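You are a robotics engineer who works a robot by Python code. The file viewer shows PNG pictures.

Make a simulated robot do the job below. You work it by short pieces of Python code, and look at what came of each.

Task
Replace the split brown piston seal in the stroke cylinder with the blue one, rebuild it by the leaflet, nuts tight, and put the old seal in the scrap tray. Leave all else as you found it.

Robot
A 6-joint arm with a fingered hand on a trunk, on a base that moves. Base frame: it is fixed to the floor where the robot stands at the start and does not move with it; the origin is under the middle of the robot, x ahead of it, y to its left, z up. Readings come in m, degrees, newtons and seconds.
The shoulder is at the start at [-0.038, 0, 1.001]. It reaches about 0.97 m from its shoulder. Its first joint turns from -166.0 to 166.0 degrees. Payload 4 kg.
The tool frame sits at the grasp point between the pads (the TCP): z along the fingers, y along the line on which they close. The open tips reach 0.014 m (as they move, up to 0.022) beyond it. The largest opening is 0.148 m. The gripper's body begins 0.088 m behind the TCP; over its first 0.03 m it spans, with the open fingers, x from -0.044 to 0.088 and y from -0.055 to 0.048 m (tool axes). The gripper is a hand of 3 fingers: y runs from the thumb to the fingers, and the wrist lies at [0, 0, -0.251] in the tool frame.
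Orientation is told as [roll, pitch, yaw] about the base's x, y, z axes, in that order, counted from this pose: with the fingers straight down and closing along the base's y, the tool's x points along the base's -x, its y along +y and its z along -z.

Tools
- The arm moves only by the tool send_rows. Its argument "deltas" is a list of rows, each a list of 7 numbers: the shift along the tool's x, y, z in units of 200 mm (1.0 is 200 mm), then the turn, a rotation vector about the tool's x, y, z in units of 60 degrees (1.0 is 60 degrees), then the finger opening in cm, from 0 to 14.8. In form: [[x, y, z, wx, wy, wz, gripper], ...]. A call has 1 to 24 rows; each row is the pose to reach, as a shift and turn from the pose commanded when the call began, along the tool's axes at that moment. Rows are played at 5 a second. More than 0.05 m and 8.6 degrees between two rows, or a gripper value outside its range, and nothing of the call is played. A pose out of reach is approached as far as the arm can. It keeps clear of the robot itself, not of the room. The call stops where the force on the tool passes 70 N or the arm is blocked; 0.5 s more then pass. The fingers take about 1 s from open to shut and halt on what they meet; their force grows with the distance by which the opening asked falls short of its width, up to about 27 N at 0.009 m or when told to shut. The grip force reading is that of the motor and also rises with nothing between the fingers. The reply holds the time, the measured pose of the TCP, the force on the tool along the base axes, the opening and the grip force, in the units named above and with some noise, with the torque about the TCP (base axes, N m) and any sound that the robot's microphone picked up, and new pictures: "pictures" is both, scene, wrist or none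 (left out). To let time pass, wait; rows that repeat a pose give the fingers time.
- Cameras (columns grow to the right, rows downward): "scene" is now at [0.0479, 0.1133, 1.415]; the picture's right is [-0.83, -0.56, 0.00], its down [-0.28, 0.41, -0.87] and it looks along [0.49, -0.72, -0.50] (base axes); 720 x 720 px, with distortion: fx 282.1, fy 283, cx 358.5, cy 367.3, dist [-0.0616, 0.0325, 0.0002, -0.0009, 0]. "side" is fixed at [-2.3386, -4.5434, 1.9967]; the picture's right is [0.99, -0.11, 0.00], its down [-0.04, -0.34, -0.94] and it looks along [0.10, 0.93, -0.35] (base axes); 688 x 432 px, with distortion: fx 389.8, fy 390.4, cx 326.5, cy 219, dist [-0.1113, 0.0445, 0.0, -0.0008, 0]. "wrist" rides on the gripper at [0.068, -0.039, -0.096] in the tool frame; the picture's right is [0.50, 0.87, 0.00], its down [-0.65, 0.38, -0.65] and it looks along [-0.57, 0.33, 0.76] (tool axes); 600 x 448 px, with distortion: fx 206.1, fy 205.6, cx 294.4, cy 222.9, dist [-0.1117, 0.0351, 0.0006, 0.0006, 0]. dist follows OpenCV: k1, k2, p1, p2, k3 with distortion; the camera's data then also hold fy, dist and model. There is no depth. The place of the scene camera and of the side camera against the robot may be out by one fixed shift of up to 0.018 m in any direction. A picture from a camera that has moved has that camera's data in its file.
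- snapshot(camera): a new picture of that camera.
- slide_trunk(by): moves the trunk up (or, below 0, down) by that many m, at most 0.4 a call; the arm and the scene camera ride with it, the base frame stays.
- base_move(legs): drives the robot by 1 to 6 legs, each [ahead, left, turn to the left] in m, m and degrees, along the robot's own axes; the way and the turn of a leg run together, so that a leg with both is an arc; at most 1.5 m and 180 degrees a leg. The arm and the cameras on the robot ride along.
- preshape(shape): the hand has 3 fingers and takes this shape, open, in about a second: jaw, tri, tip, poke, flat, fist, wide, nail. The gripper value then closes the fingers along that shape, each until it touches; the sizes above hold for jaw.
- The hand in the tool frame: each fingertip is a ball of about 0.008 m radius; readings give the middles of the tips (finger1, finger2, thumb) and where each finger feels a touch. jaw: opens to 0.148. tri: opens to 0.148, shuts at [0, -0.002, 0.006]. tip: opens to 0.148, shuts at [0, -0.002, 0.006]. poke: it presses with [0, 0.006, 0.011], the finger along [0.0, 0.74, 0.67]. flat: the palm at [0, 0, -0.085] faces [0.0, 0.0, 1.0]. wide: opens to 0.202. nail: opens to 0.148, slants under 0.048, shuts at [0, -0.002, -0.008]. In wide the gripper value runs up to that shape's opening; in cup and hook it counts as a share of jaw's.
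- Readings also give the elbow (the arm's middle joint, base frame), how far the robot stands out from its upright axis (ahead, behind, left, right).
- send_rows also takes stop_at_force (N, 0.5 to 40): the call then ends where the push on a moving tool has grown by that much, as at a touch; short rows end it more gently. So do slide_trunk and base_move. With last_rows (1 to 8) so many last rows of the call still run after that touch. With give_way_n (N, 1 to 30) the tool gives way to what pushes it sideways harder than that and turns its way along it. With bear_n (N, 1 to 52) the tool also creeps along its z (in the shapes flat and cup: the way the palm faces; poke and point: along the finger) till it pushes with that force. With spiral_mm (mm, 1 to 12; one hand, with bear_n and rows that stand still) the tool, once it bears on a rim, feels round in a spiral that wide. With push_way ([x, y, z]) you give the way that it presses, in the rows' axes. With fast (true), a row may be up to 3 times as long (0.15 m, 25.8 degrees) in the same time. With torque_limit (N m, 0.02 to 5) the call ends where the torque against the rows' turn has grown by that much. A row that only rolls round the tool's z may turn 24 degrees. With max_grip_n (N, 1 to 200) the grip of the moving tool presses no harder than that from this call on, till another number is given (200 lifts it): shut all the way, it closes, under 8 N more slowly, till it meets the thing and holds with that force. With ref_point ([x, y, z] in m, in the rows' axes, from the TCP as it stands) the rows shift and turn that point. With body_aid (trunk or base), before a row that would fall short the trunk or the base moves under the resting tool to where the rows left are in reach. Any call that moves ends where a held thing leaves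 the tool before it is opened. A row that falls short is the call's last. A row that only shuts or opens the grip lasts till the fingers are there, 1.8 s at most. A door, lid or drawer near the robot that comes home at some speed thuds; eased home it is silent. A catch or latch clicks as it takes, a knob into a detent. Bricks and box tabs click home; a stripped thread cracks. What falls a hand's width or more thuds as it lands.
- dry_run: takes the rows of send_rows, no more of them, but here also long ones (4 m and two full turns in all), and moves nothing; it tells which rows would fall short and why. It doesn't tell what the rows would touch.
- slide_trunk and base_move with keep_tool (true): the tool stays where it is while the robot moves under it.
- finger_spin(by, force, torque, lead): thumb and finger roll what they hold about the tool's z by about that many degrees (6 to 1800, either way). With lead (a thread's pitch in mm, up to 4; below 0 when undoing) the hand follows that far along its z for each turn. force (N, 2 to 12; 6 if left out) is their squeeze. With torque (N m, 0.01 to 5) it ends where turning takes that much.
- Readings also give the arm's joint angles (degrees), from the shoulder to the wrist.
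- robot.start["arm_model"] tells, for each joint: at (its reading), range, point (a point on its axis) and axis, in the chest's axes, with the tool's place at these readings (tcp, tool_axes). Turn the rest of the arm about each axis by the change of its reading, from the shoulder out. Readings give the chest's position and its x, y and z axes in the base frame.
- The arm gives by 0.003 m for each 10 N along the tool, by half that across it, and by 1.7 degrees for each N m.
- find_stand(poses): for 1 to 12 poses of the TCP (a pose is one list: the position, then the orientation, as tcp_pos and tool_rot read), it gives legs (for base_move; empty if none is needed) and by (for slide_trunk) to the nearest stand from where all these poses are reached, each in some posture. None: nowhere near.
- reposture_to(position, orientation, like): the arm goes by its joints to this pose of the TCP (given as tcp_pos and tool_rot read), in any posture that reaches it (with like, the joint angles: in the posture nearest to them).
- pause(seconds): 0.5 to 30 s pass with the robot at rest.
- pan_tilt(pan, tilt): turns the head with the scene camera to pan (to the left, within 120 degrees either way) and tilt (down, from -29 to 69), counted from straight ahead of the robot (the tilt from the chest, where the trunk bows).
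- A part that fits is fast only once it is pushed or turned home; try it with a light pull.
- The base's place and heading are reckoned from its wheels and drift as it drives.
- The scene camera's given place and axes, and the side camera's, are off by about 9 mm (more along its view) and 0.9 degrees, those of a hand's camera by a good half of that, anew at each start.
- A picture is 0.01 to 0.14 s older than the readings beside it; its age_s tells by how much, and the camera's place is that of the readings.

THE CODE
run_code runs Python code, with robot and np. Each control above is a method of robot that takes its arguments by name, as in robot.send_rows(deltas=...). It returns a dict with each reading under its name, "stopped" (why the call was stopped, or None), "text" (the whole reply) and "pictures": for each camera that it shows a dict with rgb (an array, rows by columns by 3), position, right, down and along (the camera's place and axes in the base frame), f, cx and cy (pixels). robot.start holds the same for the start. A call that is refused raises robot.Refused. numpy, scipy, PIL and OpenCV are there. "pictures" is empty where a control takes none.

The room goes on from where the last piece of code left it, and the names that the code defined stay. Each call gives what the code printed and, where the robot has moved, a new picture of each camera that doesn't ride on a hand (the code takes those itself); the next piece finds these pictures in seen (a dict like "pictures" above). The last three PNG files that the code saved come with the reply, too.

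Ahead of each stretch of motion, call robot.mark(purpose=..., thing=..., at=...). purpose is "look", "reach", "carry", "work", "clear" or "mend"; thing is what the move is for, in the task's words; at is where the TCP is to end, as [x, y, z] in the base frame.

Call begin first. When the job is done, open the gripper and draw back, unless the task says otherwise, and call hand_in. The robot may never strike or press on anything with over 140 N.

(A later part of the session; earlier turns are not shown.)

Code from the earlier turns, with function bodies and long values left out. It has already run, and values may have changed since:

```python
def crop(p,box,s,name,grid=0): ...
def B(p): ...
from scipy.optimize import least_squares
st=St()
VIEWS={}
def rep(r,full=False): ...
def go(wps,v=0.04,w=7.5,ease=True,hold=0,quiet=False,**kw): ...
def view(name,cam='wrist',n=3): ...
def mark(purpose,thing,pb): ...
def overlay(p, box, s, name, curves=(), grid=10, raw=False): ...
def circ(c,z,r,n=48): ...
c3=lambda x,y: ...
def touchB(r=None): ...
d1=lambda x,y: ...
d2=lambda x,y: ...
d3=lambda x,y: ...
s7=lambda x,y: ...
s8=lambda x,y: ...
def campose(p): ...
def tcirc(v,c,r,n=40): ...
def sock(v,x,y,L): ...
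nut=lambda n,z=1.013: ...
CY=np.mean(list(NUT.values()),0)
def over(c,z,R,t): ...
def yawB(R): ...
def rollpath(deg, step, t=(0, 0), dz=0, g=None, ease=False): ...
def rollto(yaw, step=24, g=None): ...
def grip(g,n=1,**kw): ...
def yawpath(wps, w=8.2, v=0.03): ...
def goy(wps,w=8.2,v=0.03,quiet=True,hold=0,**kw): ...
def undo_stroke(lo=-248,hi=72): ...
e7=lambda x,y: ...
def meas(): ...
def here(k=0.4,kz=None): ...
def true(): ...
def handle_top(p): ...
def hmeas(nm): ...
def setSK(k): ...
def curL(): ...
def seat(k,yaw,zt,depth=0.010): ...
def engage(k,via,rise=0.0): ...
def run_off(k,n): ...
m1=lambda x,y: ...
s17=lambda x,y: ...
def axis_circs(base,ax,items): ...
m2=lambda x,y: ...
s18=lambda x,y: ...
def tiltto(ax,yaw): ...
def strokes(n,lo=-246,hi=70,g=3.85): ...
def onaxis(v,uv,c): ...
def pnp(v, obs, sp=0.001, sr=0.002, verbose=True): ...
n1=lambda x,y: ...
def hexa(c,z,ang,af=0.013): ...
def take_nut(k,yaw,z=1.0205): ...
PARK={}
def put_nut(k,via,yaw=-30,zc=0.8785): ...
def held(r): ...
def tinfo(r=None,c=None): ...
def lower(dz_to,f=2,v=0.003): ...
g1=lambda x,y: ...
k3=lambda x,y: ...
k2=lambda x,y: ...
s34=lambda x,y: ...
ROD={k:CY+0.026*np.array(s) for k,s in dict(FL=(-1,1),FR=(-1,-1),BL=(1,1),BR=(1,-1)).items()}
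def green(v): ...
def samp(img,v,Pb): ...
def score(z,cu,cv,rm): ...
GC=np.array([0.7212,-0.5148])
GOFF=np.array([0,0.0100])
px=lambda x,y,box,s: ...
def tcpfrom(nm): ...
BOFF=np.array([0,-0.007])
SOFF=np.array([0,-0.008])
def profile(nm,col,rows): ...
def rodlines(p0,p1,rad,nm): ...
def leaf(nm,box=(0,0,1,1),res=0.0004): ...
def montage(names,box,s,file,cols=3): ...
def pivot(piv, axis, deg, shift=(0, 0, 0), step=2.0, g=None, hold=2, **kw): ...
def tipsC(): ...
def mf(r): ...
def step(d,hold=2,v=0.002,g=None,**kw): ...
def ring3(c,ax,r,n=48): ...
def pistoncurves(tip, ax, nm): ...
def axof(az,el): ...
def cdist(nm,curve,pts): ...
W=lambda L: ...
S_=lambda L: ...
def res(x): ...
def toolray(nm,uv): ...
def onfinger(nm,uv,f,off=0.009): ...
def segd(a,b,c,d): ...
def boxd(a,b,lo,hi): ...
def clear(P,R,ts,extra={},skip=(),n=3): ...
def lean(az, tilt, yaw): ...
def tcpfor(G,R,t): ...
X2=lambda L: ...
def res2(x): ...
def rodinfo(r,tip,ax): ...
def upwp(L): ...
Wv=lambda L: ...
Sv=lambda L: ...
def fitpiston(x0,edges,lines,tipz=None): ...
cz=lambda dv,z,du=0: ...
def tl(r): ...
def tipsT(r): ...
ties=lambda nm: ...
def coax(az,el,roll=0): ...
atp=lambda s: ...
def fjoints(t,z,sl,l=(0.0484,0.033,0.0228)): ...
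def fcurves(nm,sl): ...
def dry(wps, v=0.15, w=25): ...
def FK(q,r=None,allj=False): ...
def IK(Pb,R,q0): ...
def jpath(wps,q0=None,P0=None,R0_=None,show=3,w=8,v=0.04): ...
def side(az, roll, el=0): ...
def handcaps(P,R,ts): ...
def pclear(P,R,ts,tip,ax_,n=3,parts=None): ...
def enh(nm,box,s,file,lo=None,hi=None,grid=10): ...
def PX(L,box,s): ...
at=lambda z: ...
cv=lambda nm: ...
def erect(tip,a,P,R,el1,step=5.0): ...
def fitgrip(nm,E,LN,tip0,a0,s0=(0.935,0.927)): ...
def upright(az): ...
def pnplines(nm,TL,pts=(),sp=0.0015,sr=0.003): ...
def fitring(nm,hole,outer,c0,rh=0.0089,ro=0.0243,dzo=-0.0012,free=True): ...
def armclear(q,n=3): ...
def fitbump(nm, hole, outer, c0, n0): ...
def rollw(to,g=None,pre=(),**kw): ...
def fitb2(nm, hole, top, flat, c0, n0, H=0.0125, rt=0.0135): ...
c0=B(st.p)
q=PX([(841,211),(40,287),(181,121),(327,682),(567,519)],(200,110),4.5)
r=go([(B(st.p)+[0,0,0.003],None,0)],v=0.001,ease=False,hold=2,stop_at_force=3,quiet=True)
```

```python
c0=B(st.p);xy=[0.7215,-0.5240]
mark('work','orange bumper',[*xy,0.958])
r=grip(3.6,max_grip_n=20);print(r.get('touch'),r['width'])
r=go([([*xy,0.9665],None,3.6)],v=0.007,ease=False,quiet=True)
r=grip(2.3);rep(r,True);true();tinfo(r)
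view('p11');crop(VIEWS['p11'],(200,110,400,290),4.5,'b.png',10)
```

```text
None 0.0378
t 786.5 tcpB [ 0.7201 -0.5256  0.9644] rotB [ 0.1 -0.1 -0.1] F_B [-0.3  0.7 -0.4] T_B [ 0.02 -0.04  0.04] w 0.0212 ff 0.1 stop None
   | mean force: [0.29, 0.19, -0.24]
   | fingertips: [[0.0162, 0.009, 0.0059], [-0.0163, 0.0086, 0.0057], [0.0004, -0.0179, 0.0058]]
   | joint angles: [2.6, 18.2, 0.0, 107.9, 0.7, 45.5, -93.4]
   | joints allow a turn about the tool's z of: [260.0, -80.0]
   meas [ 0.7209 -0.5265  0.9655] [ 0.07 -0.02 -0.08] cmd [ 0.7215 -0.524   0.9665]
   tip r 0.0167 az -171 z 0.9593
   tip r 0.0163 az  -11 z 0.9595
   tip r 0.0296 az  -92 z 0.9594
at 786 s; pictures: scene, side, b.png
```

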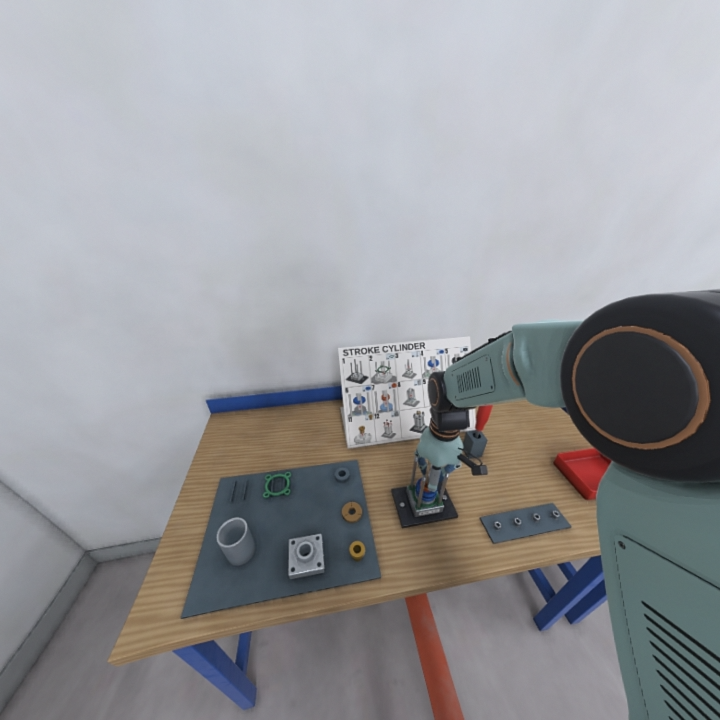

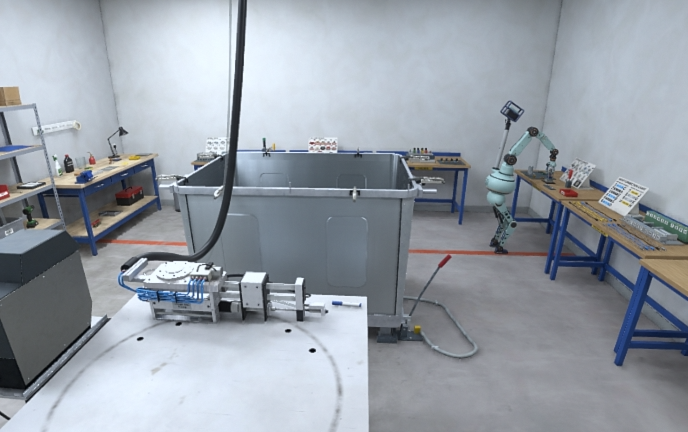

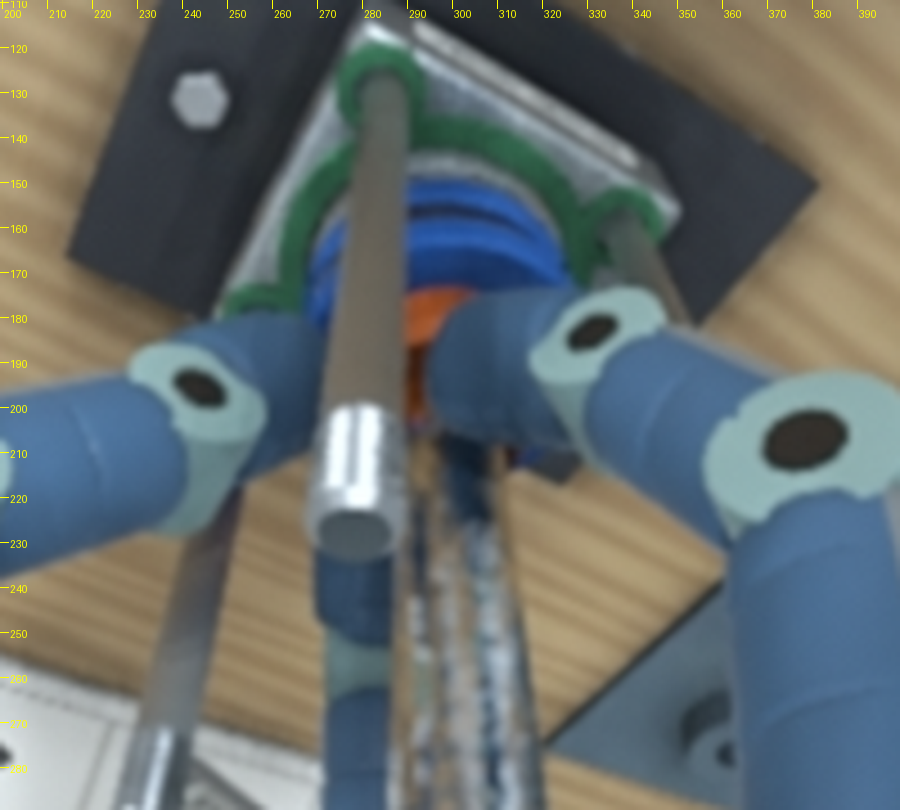

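```python
c0=B(st.p)
r=go([([c0[0]+0.0005,c0[1]+0.002,0.962],None),([c0[0]+0.0005,c0[1]+0.002,0.949],None)],v=0.0015,ease=False,stop_at_force=20,quiet=True);rep(r,True);tinfo(r)
true();view('p12');montage(['p11','p12'],(250,135,350,235),6,'a.png',2)
```

```text
t 789.0 tcpB [ 0.7193 -0.521   0.9631] rotB [0.6 0.  0. ] F_B [-0.8 -1.4  6.3] T_B [0.07 0.06 0.  ] w 0.0223 ff 0.1 stop stopped in row 10: the force on the tool changed by as much as was asked; the commanded pose now lies on the row's line, as far along as the tool got
   | fingertips: [[0.0162, 0.009, 0.0059], [-0.0155, 0.0101, 0.0056], [0.0002, -0.0203, 0.0064]]
   | touch: [[0.0128, 0.0117, 0.015], -, -]
   | joint angles: [2.4, 18.6, 0.0, 107.7, 1.3, 45.6, -93.7]
   | joints allow a turn about the tool's z of: [260.0, -80.0]
   | heard: snap
   | stopped in row 10: the force on the tool changed by as much as was asked; the commanded pose now lies on the row's line, as far along as the tool got
   tip r 0.0174 az  173 z 0.9581 | touch r 0.0147 az  161 z 0.9490
   tip r 0.0147 az   12 z 0.9584
   tip r 0.0273 az  -93 z 0.9573
   meas [ 0.7207 -0.522   0.9637] [0.55 0.05 0.03] cmd [ 0.722  -0.5222  0.9629]
at 789 s; pictures: scene, side, a.png
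```

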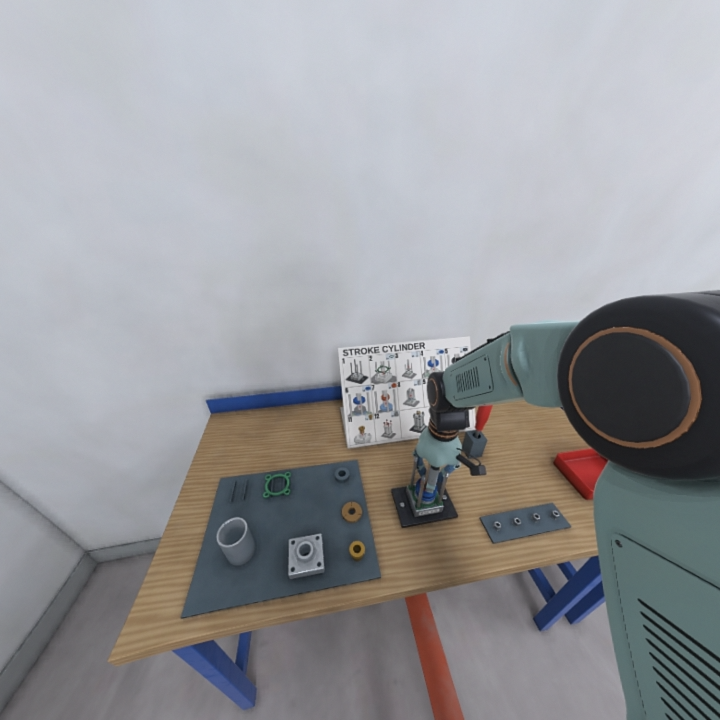

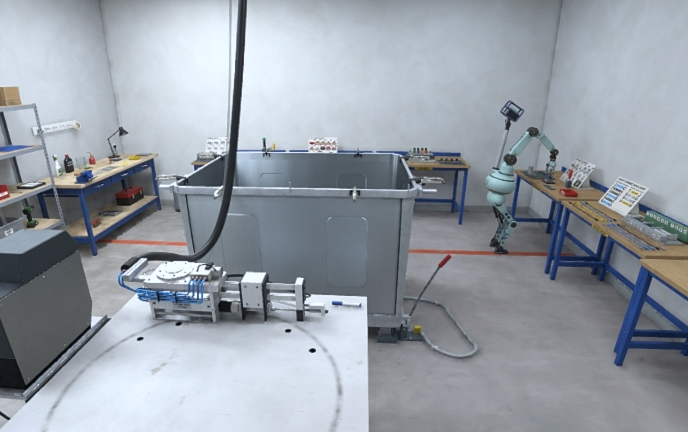

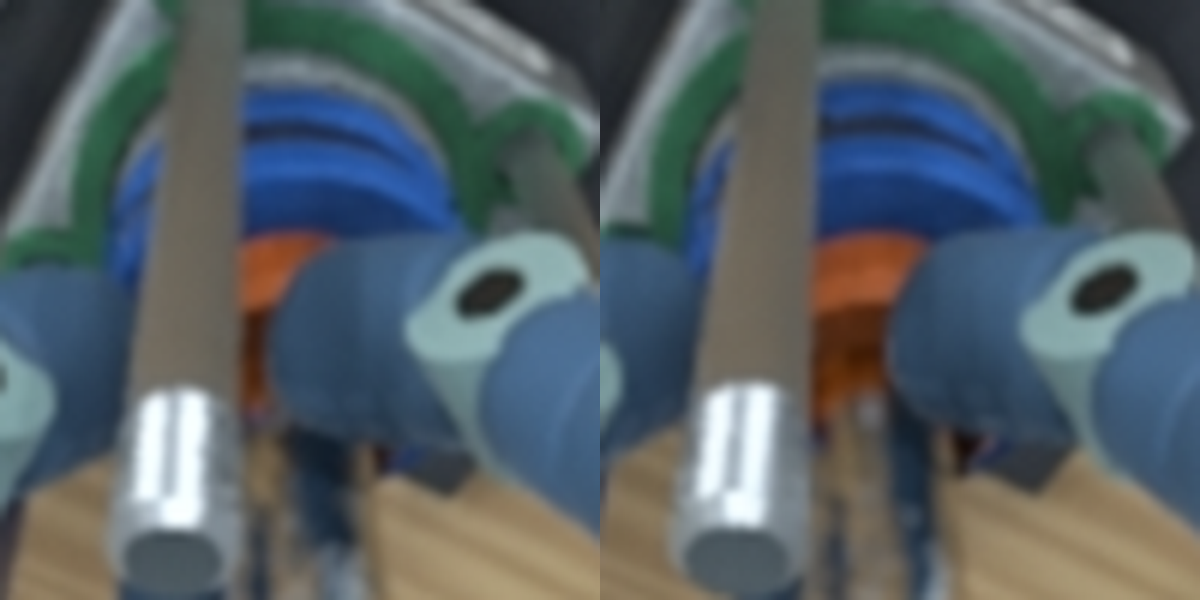

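```python
xy=[0.7215,-0.5238]
mark('clear','orange bumper',[*xy,1.06])
r=go([([*xy,0.972],None,2.7),([*xy,1.02],None,3.0),([*xy,1.062],None,3.4)],v=0.018,quiet=True);rep(r)
view('p13');crop(VIEWS['p13'],(220,70,380,230),5.5,'b.png',10)
view('p13s','scene');crop(VIEWS['p13s'],(380,430,480,530),8,'c.png',10)
```

```text
t 790.9 tcpB [ 0.7198 -0.5257  1.0603] rotB [ 0.4  0.  -0.1] F_B [ 0.7 -0.4 -0.2] T_B [ 0.04 -0.   -0.04] w 0.0335 ff 0.1 stop None
   | joints allow a turn about the tool's z of: [260.0, -80.0]
at 791 s; pictures: scene, side, b.png, c.png
```

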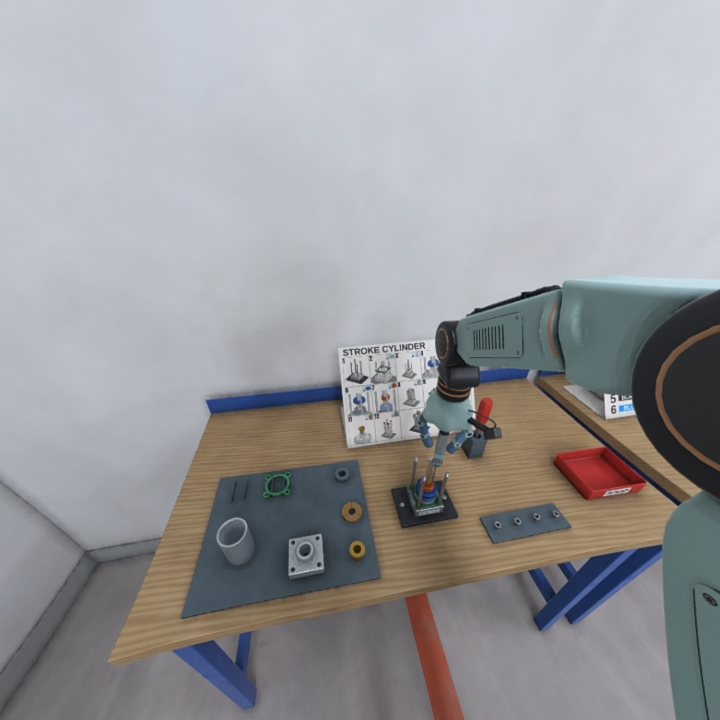

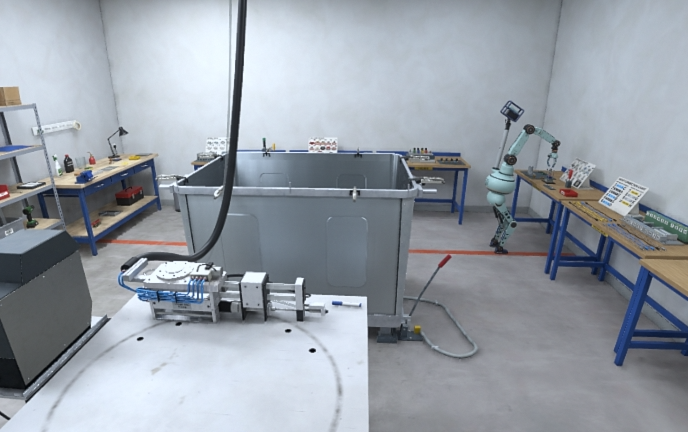

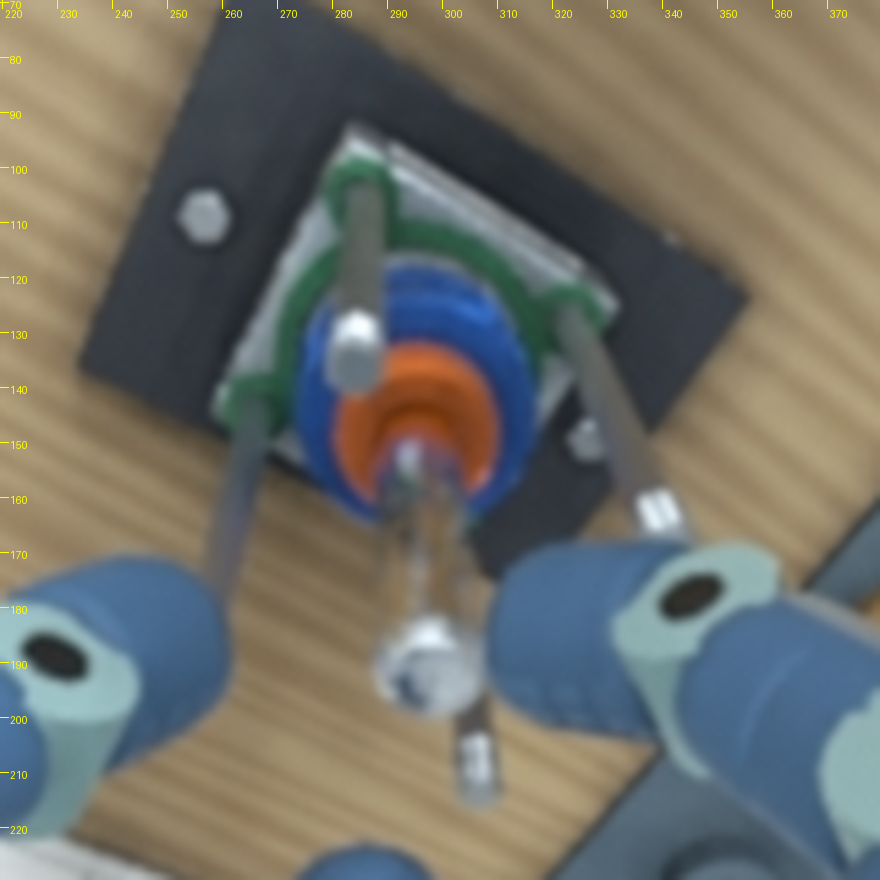

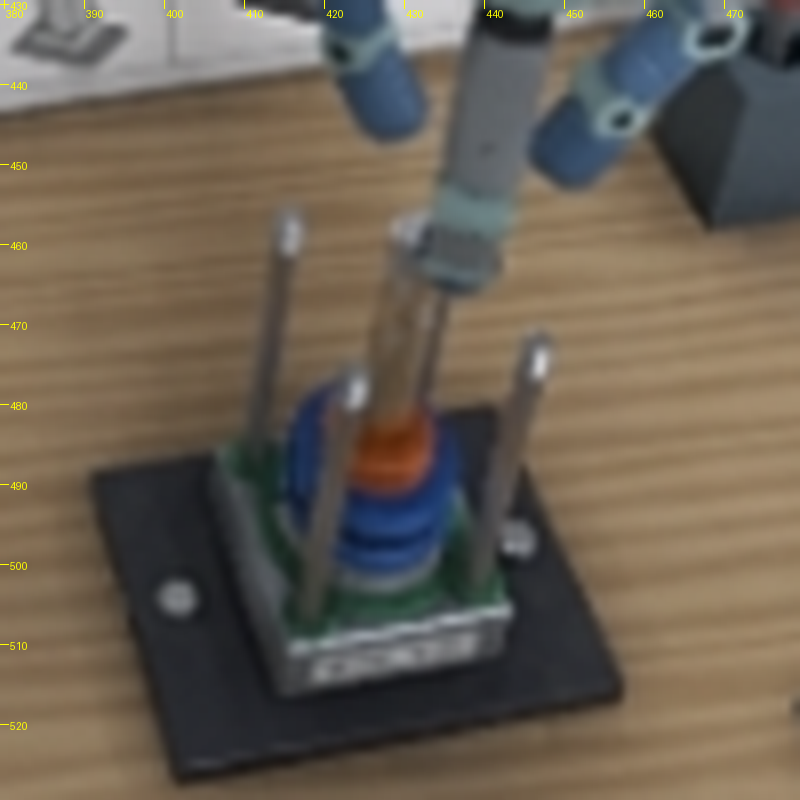

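```python
q=PX([(752,298),(76,368),(205,216),(356,364),(478,787)],(220,70),5.5)
pnp('p13',[('plFL',q[0]),('plBR',q[1]),('boltR',q[2]),([*ROD['FR'],1.012],q[3]),([*ROD['BL'],1.012],q[4])])
print(tcpfrom('p13'))
overlay('p13',(260,100,340,220),8,'a.png',[circ(CY,1.031,0.007),circ(CY,0.9355,0.0245),circ(CY,0.948,0.014),circ(CY,0.9355,0.0162),circ(CY,0.8985,0.0298)])
print(BOFF,GOFF,SOFF,GC,PARK)
montage(['R1','R2','R3','R4','R5','U1'],(180,60,420,300),1.8,'b.png',3)
for n in ['R1','R2','R3','R4','R5','U1']: print(n,B(VIEWS[n]['tcp']),VIEWS[n]['state']['fingertips'])
```

```text
p13 dv [-1.7  2.4  0.1] [ 0.1  -0.01 -0.03] res [[-0.4, -0.5], [0.1, -1.1], [0.1, -0.0], [-0.4, 0.4], [0.3, 0.3]]
(array([ 0.7215, -0.5253,  1.0621]), array([ 0.3412,  0.1249, -0.0478]))
[ 0.    -0.007] [0.   0.01] [ 0.    -0.008] [ 0.7212 -0.5148] {'FR': (array([ 0.6298, -0.81  ,  0.881 ]), -30), 'FL': (array([ 0.6301, -0.6597,  0.8816]), -30), 'BL': (array([ 0.6303, -0.71  ,  0.8827]), 30), 'BR': (array([ 0.6298, -0.7598,  0.8815]), 30), 'bush': (array([ 0.6285, -0.331 ,  0.8882]), -20), 'cap': (array([ 0.6412, -0.226 ,  0.8944]), 0), 'gasket': (array([ 0.8315, -0.1453,  0.8812]), 0), 'barrel': (array([ 0.6822, -0.091 ,  0.9329]), 0)}
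R1 [ 0.7199 -0.5208  1.0008] [[0.0468, 0.0258, 0.0063], [-0.0472, 0.0274, 0.006], [0.0001, -0.0553, 0.0065]]
R2 [ 0.7218 -0.5191  0.9653] [[0.0332, 0.0182, 0.0061], [-0.0313, 0.0169, 0.0059], [0.0, -0.028, 0.0045]]
R3 [ 0.7229 -0.5182  1.0003] [[0.0332, 0.0182, 0.0061], [-0.0295, 0.0173, 0.0059], [0.0, -0.028, 0.0045]]
R4 [ 0.7215 -0.5196  1.1236] [[0.0332, 0.0192, 0.0056], [-0.0308, 0.0175, 0.0054], [0.0, -0.028, 0.0045]]
R5 [ 0.6819 -0.0903  0.9324] [[0.0325, 0.0175, 0.0058], [-0.0302, 0.0179, 0.0062], [0.0, -0.028, 0.0045]]
U1 [ 0.7187 -0.5203  1.0232] [[0.0327, 0.0177, 0.0064], [-0.0333, 0.0189, 0.0061], [0.0008, -0.0381, 0.0063]]
at 791 s; pictures: a.png, b.png
```

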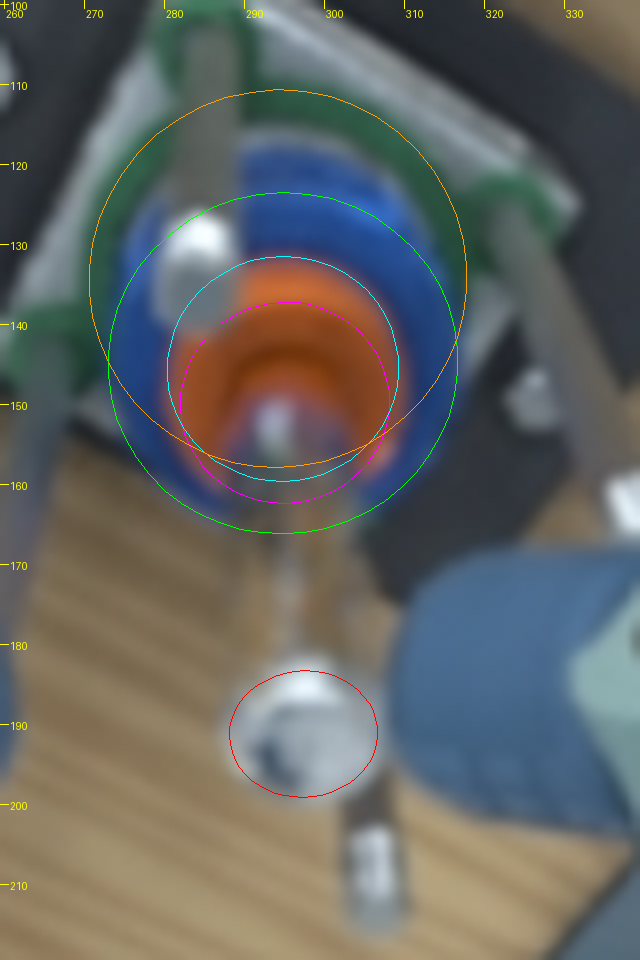

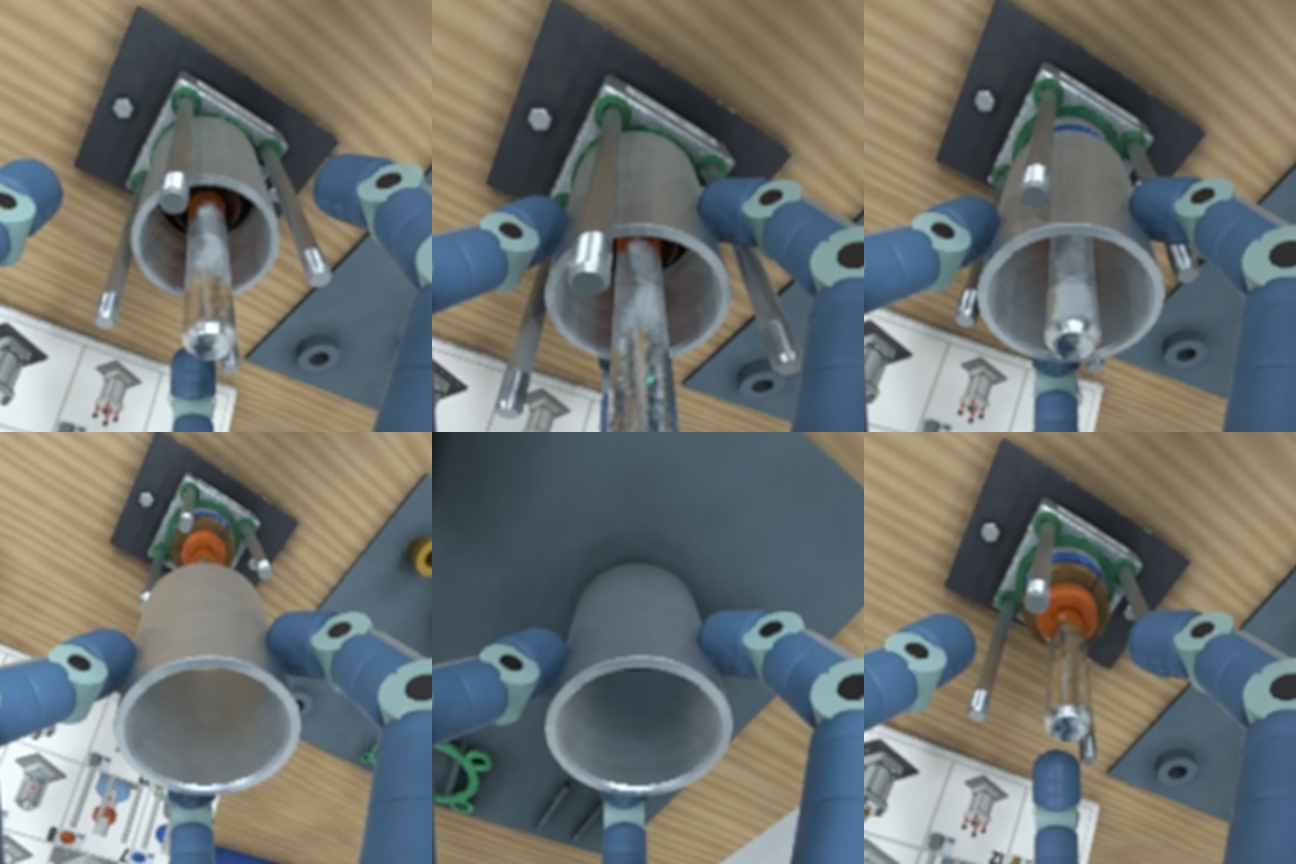

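```python
mark('reach','barrel',[0.6822,-0.091,0.933])
r=go([([0.715,-0.44,1.068],None,4.5),([0.69,-0.16,1.03],None,8.4),([0.6822,-0.0905,0.975],None,8.4)],v=0.04,quiet=True);rep(r,True);true()
view('q0');overlay('q0',(200,100,400,300),4.5,'a.png',[circ([0.6828,-0.0838],0.9465,0.0298),circ([0.6828,-0.0838],0.9465,0.0255),circ([0.6828,-0.0838],0.866,0.0298)])
```

```text
t 793.9 tcpB [ 0.683  -0.0908  0.9744] rotB [ 0.   0.1 -0.2] F_B [-0.2 -0.2  0.7] T_B [0.01 0.01 0.01] w 0.084 ff 0.1 stop None
   | fingertips: [[0.0433, 0.025, 0.0067], [-0.0434, 0.0253, 0.0052], [-0.0001, -0.0497, 0.0065]]
   | joint angles: [-44.9, 36.7, 0.0, 76.9, -6.5, 60.7, -42.4]
   | joints allow a turn about the tool's z of: [210.0, -130.0]
   meas [ 0.6844 -0.0915  0.9746] [ 0.02  0.14 -0.15] cmd [ 0.6822 -0.0905  0.975 ]
at 794 s; pictures: scene, side, a.png
```

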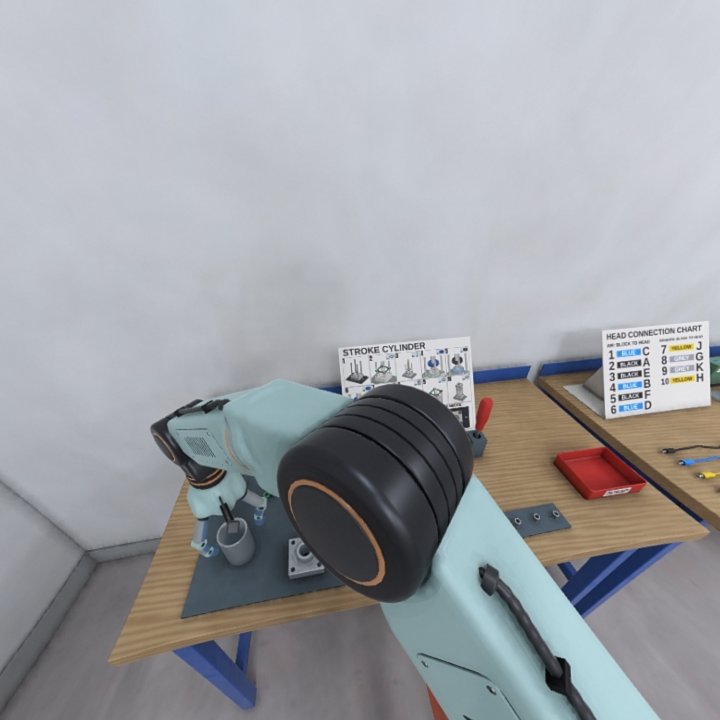

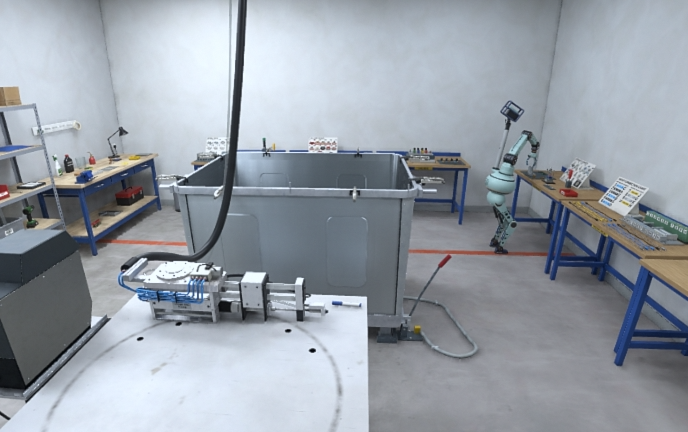

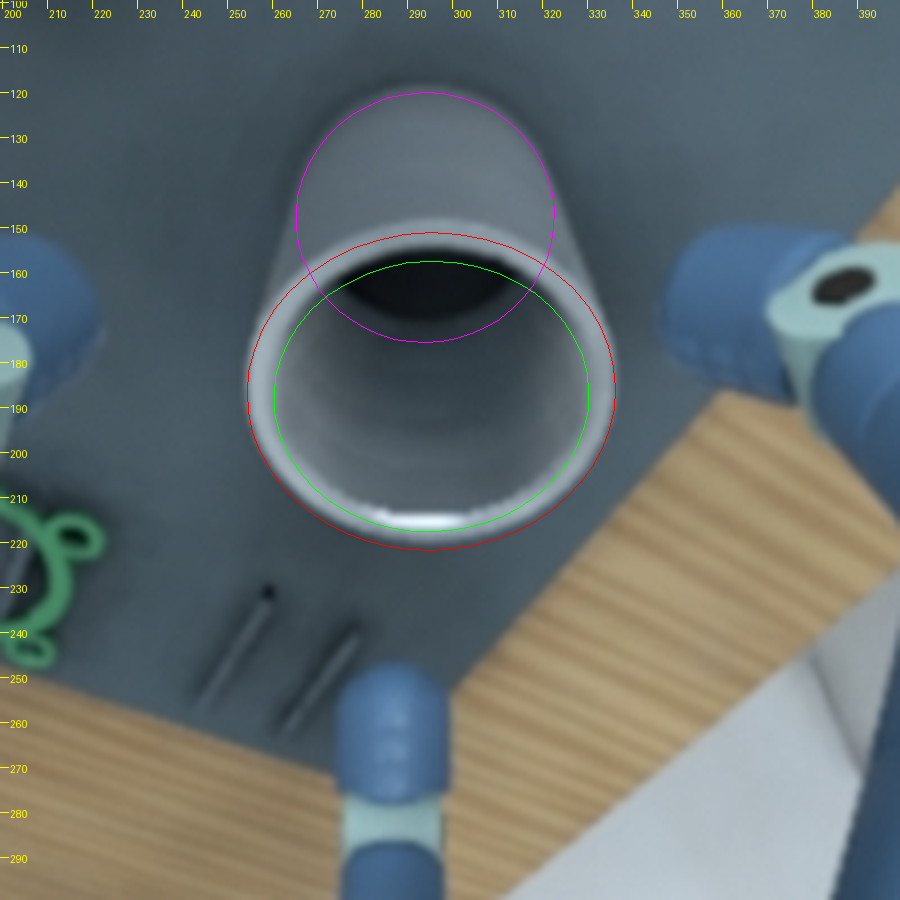

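```python
r=go([([0.6802,-0.0915,0.934],None,8.4)],v=0.015,quiet=True);true()
r=grip(0,max_grip_n=18);rep(r,True);true()
view('q1');montage(['R5','q1'],(200,100,400,300),3.5,'a.png',2)
```

```text
meas [ 0.6839 -0.0919  0.9339] [ 0.05  0.15 -0.12] cmd [ 0.6802 -0.0915  0.934 ]
t 796.9 tcpB [ 0.6827 -0.0911  0.933 ] rotB [ 0.1  0.1 -0.2] F_B [0.1 0.8 0.2] T_B [-0.02 -0.    0.02] w 0.0507 ff 17.9 stop None
   | mean force: [0.09, 0.02, -0.15]
   | fingertips: [[0.0326, 0.0192, 0.0052], [-0.0315, 0.0186, 0.0065], [-0.0007, -0.0283, 0.0044]]
   | touch: [[0.028, 0.0169, 0.0048], [-0.0257, 0.0162, 0.0061], [0.0008, -0.0223, 0.0045]]
   | joint angles: [-44.5, 39.2, 0.0, 79.3, -6.8, 55.6, -42.2]
   | joints allow a turn about the tool's z of: [210.0, -130.0]
   meas [ 0.6837 -0.0918  0.9339] [ 0.11  0.16 -0.13] cmd [ 0.6802 -0.0915  0.934 ]
at 797 s; pictures: scene, side, a.png
```

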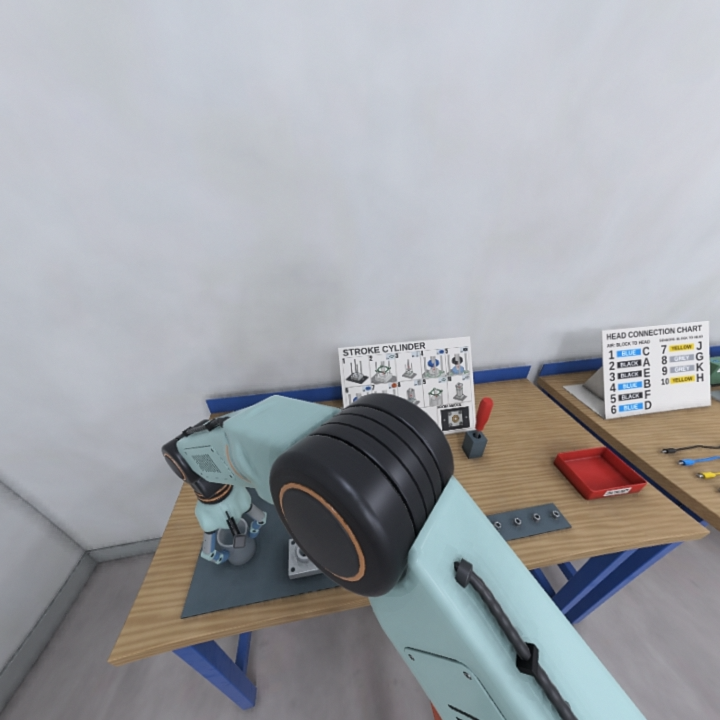

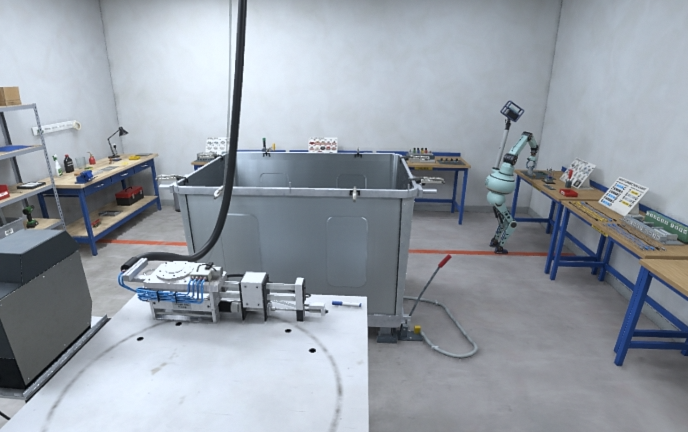

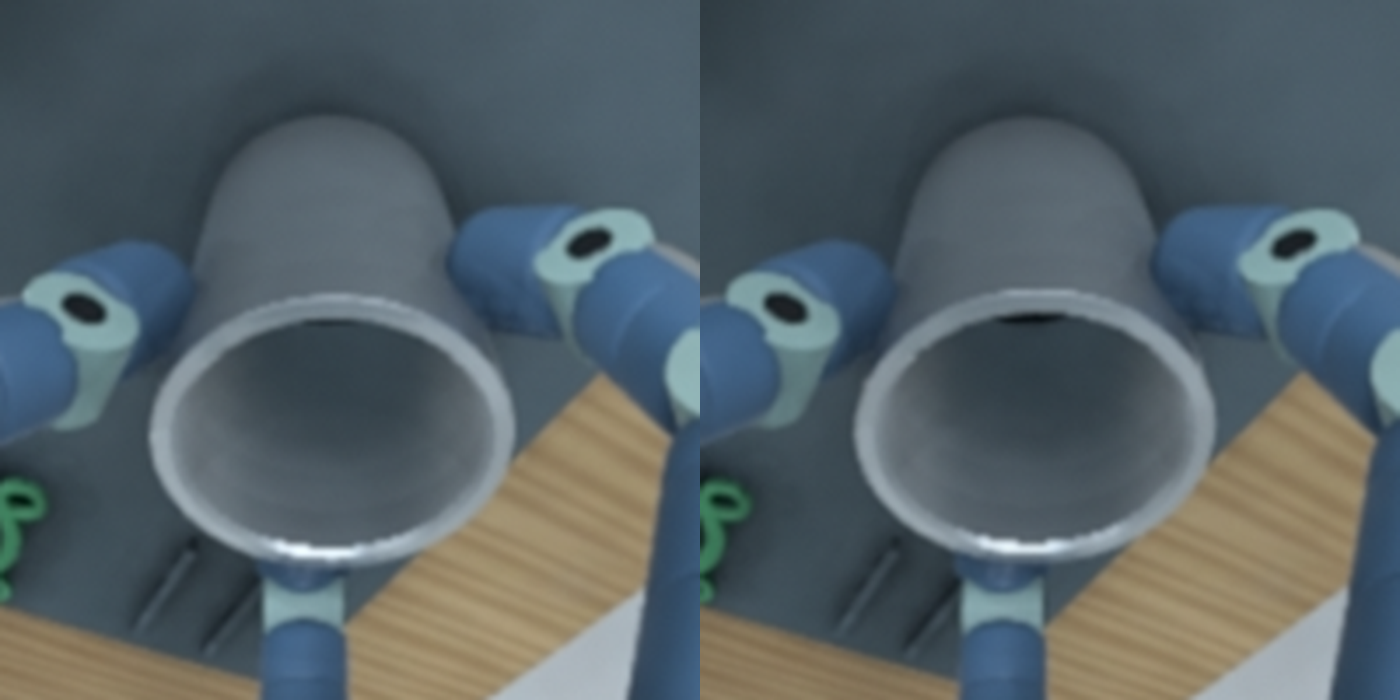

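```python
mark('carry','barrel',[0.7215,-0.5213,0.9665])
r=go([([0.681,-0.093,0.97],None),([0.69,-0.20,1.07],None),([0.712,-0.42,1.125],None),([0.7215,-0.5208,1.12],None),([0.7218,-0.5208,1.092],None)],v=0.034,quiet=True,hold=1);rep(r,True);true()
view('q2');crop(VIEWS['q2'],(200,50,400,290),4,'a.png',10)
```

```text
t 800.7 tcpB [ 0.7208 -0.5217  1.0892] rotB [ 0.1  0.2 -0.2] F_B [-0.7 -0.7 -2.1] T_B [0. 0. 0.] w 0.0511 ff 18.5 stop None
   | fingertips: [[0.0325, 0.0193, 0.0044], [-0.0315, 0.0166, 0.0056], [0.0, -0.0268, 0.0051]]
   | touch: [[0.0281, 0.0167, 0.005], [-0.0273, 0.0146, 0.0058], [0.0007, -0.0226, 0.0044]]
   | joint angles: [2.2, 9.3, 0.0, 98.4, 0.5, 64.2, -92.7]
   | joints allow a turn about the tool's z of: [260.0, -80.0]
   meas [ 0.7224 -0.5222  1.0902] [ 0.11  0.15 -0.15] cmd [ 0.7218 -0.5208  1.092 ]
at 801 s; pictures: scene, side, a.png
```

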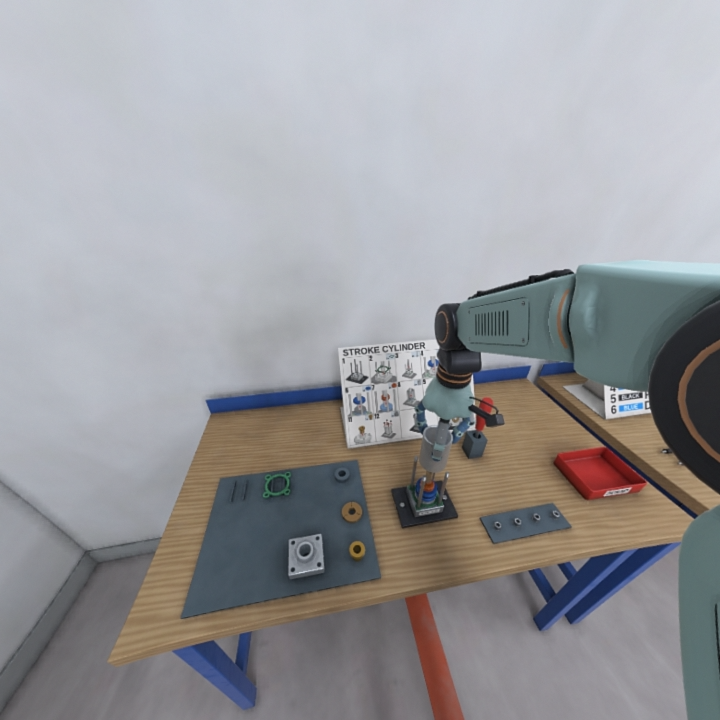

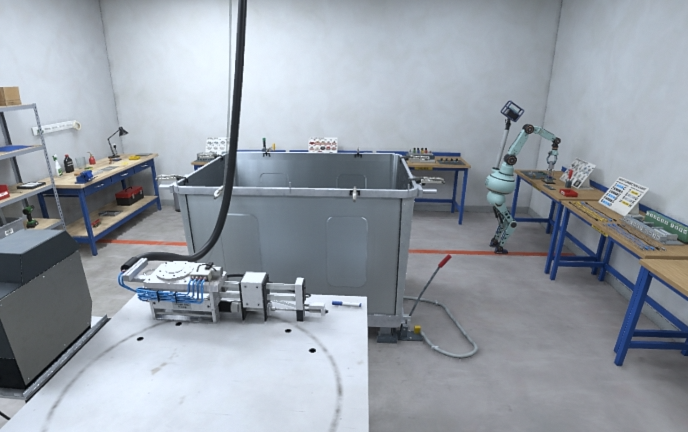

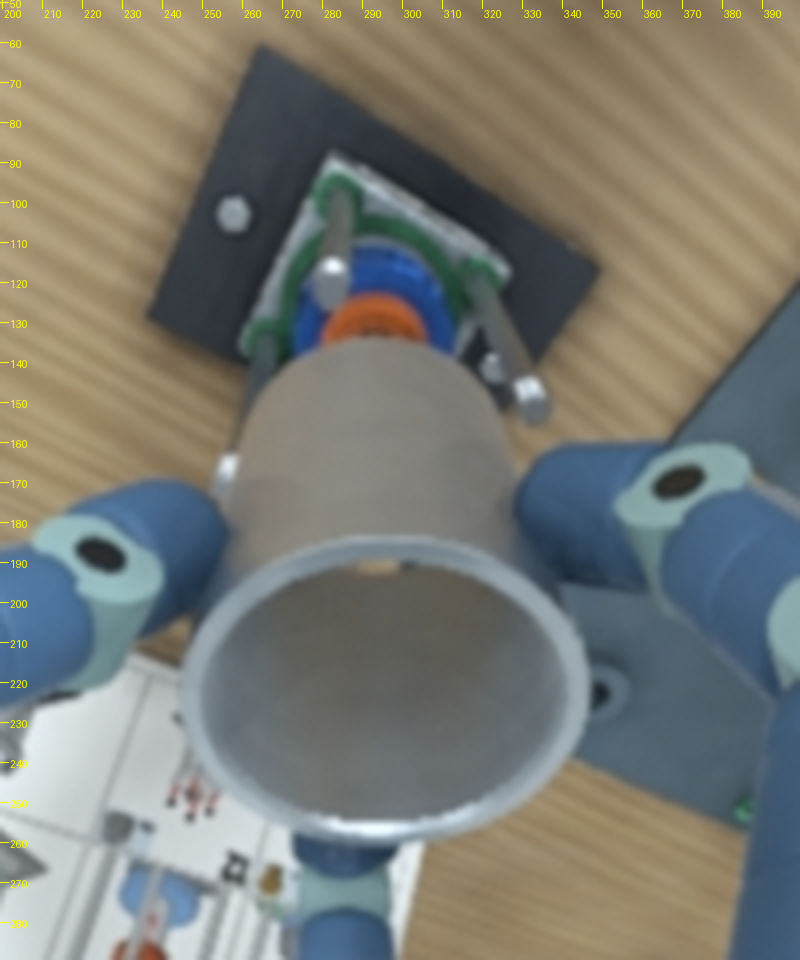

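```python
o3=(200,50)
q=PX([(260,43),(602,269),(146,316),(233,214),(331,292),(535,408)],o3,4)
pnp('q2',[('plFR',q[0]),('plFL',q[1]),('plBR',q[2]),('boltR',q[3]),([*ROD['FR'],1.012],q[4]),([*ROD['FL'],1.012],q[5])])
print(tcpfrom('q2'))
def fitbar(nm,rim,inner,bot,c0):
    def f(x):
        a=np.array([x[3],x[4],1.]);a/=np.linalg.norm(a)
        return np.r_[cdist(nm,ring3(x[:3],a,0.0298,120),rim),cdist(nm,ring3(x[:3],a,0.0255,120),inner),cdist(nm,ring3(x[:3]-a*0.0805,a,0.0298,120),bot)]
    s=least_squares(f,[*c0,1e-3,1e-3],x_scale=[.001]*3+[.01]*2,loss='soft_l1');a=np.array([s.x[3],s.x[4],1.]);a/=np.linalg.norm(a)
    print('top',s.x[:3],'bottom',s.x[:3]-a*0.0805,'axis',a,'res',np.abs(s.fun).mean());return s.x[:3],a
rim=PX([(181,695),(230,595),(385,535),(540,590),(591,690),(530,795),(385,843),(240,797)],o3,4)
inner=PX([(203,695),(385,561),(568,690),(260,605),(510,602)],o3,4)
bot=PX([(375,337),(300,358),(255,400),(450,355),(495,400)],o3,4)
ct,ax=fitbar('q2',rim,inner,bot,[*CY,1.103])
overlay('q2',(230,100,360,270),6,'a.png',[ring3(ct,ax,0.0298),ring3(ct,ax,0.0255),ring3(ct-ax*0.0805,ax,0.0298),circ(CY,ct[2]-0.0805,0.0298)])
```

```text
q2 dv [-0.   0.1 -0.2] [0.11 0.06 0.09] res [[-0.2, -0.3], [0.1, -0.1], [0.2, -0.2], [0.4, 0.1], [-0.1, -0.0], [-0.2, 0.6]]
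(array([ 0.7228, -0.5222,  1.0905]), array([ 0.1658,  0.242 , -0.1416]))
top [ 0.722  -0.5143  1.1028] bottom [ 0.7218 -0.5145  1.0223] axis [0.0019 0.0021 1.    ] res 0.523389416482891
at 801 s; pictures: a.png
```

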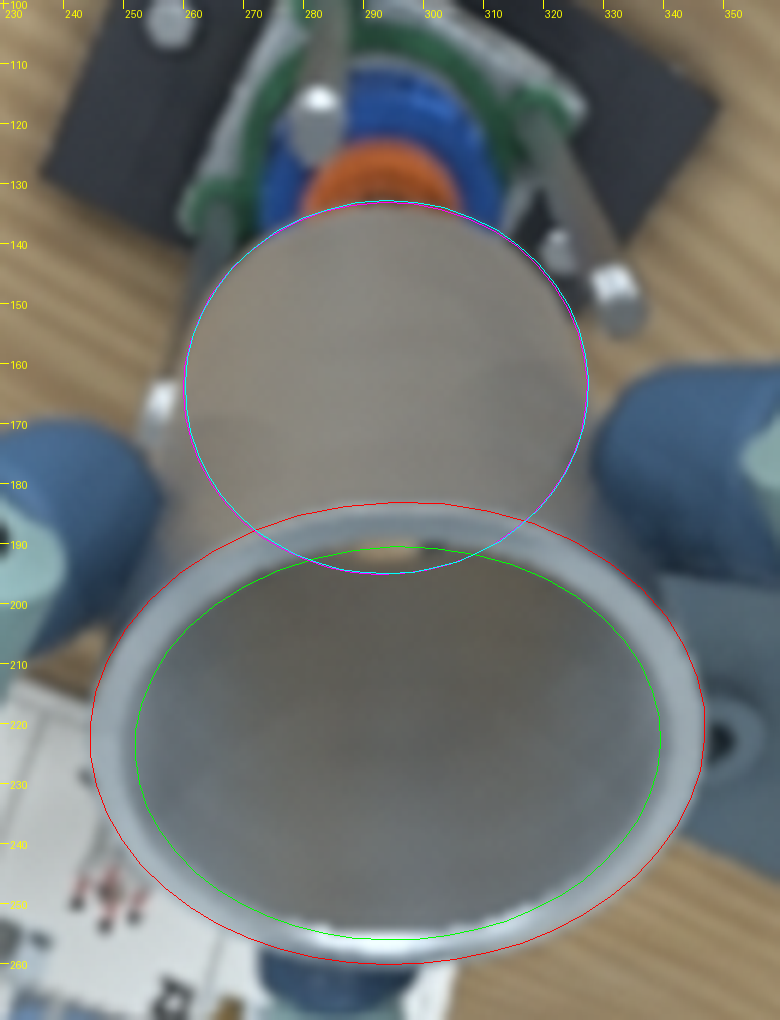

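```python
c0=B(st.p)
r=go([([c0[0]-0.0003,c0[1]+0.0002,1.011],None)],v=0.005,ease=False,stop_at_force=4,quiet=True);rep(r,True);true()
view('q3');crop(VIEWS['q3'],(200,70,400,290),4,'a.png',10)
```

```text
t 804.6 tcpB [ 0.7201 -0.5209  1.0073] rotB [ 0.   0.1 -0.2] F_B [-0.3  0.1 -1.5] T_B [-0.04 -0.02  0.03] w 0.0509 ff 18.5 stop None
   | fingertips: [[0.0326, 0.0187, 0.0056], [-0.031, 0.0176, 0.0064], [0.0, -0.0268, 0.0051]]
   | touch: [[0.0282, 0.0179, 0.0047], [-0.0269, 0.016, 0.0057], [0.0002, -0.0218, 0.0047]]
   | joint angles: [2.2, 14.5, 0.0, 105.4, 0.6, 52.0, -92.8]
   | joints allow a turn about the tool's z of: [260.0, -80.0]
   meas [ 0.721  -0.5216  1.0083] [ 0.1   0.14 -0.1 ] cmd [ 0.7215 -0.5206  1.011 ]
at 805 s; pictures: scene, side, a.png
```

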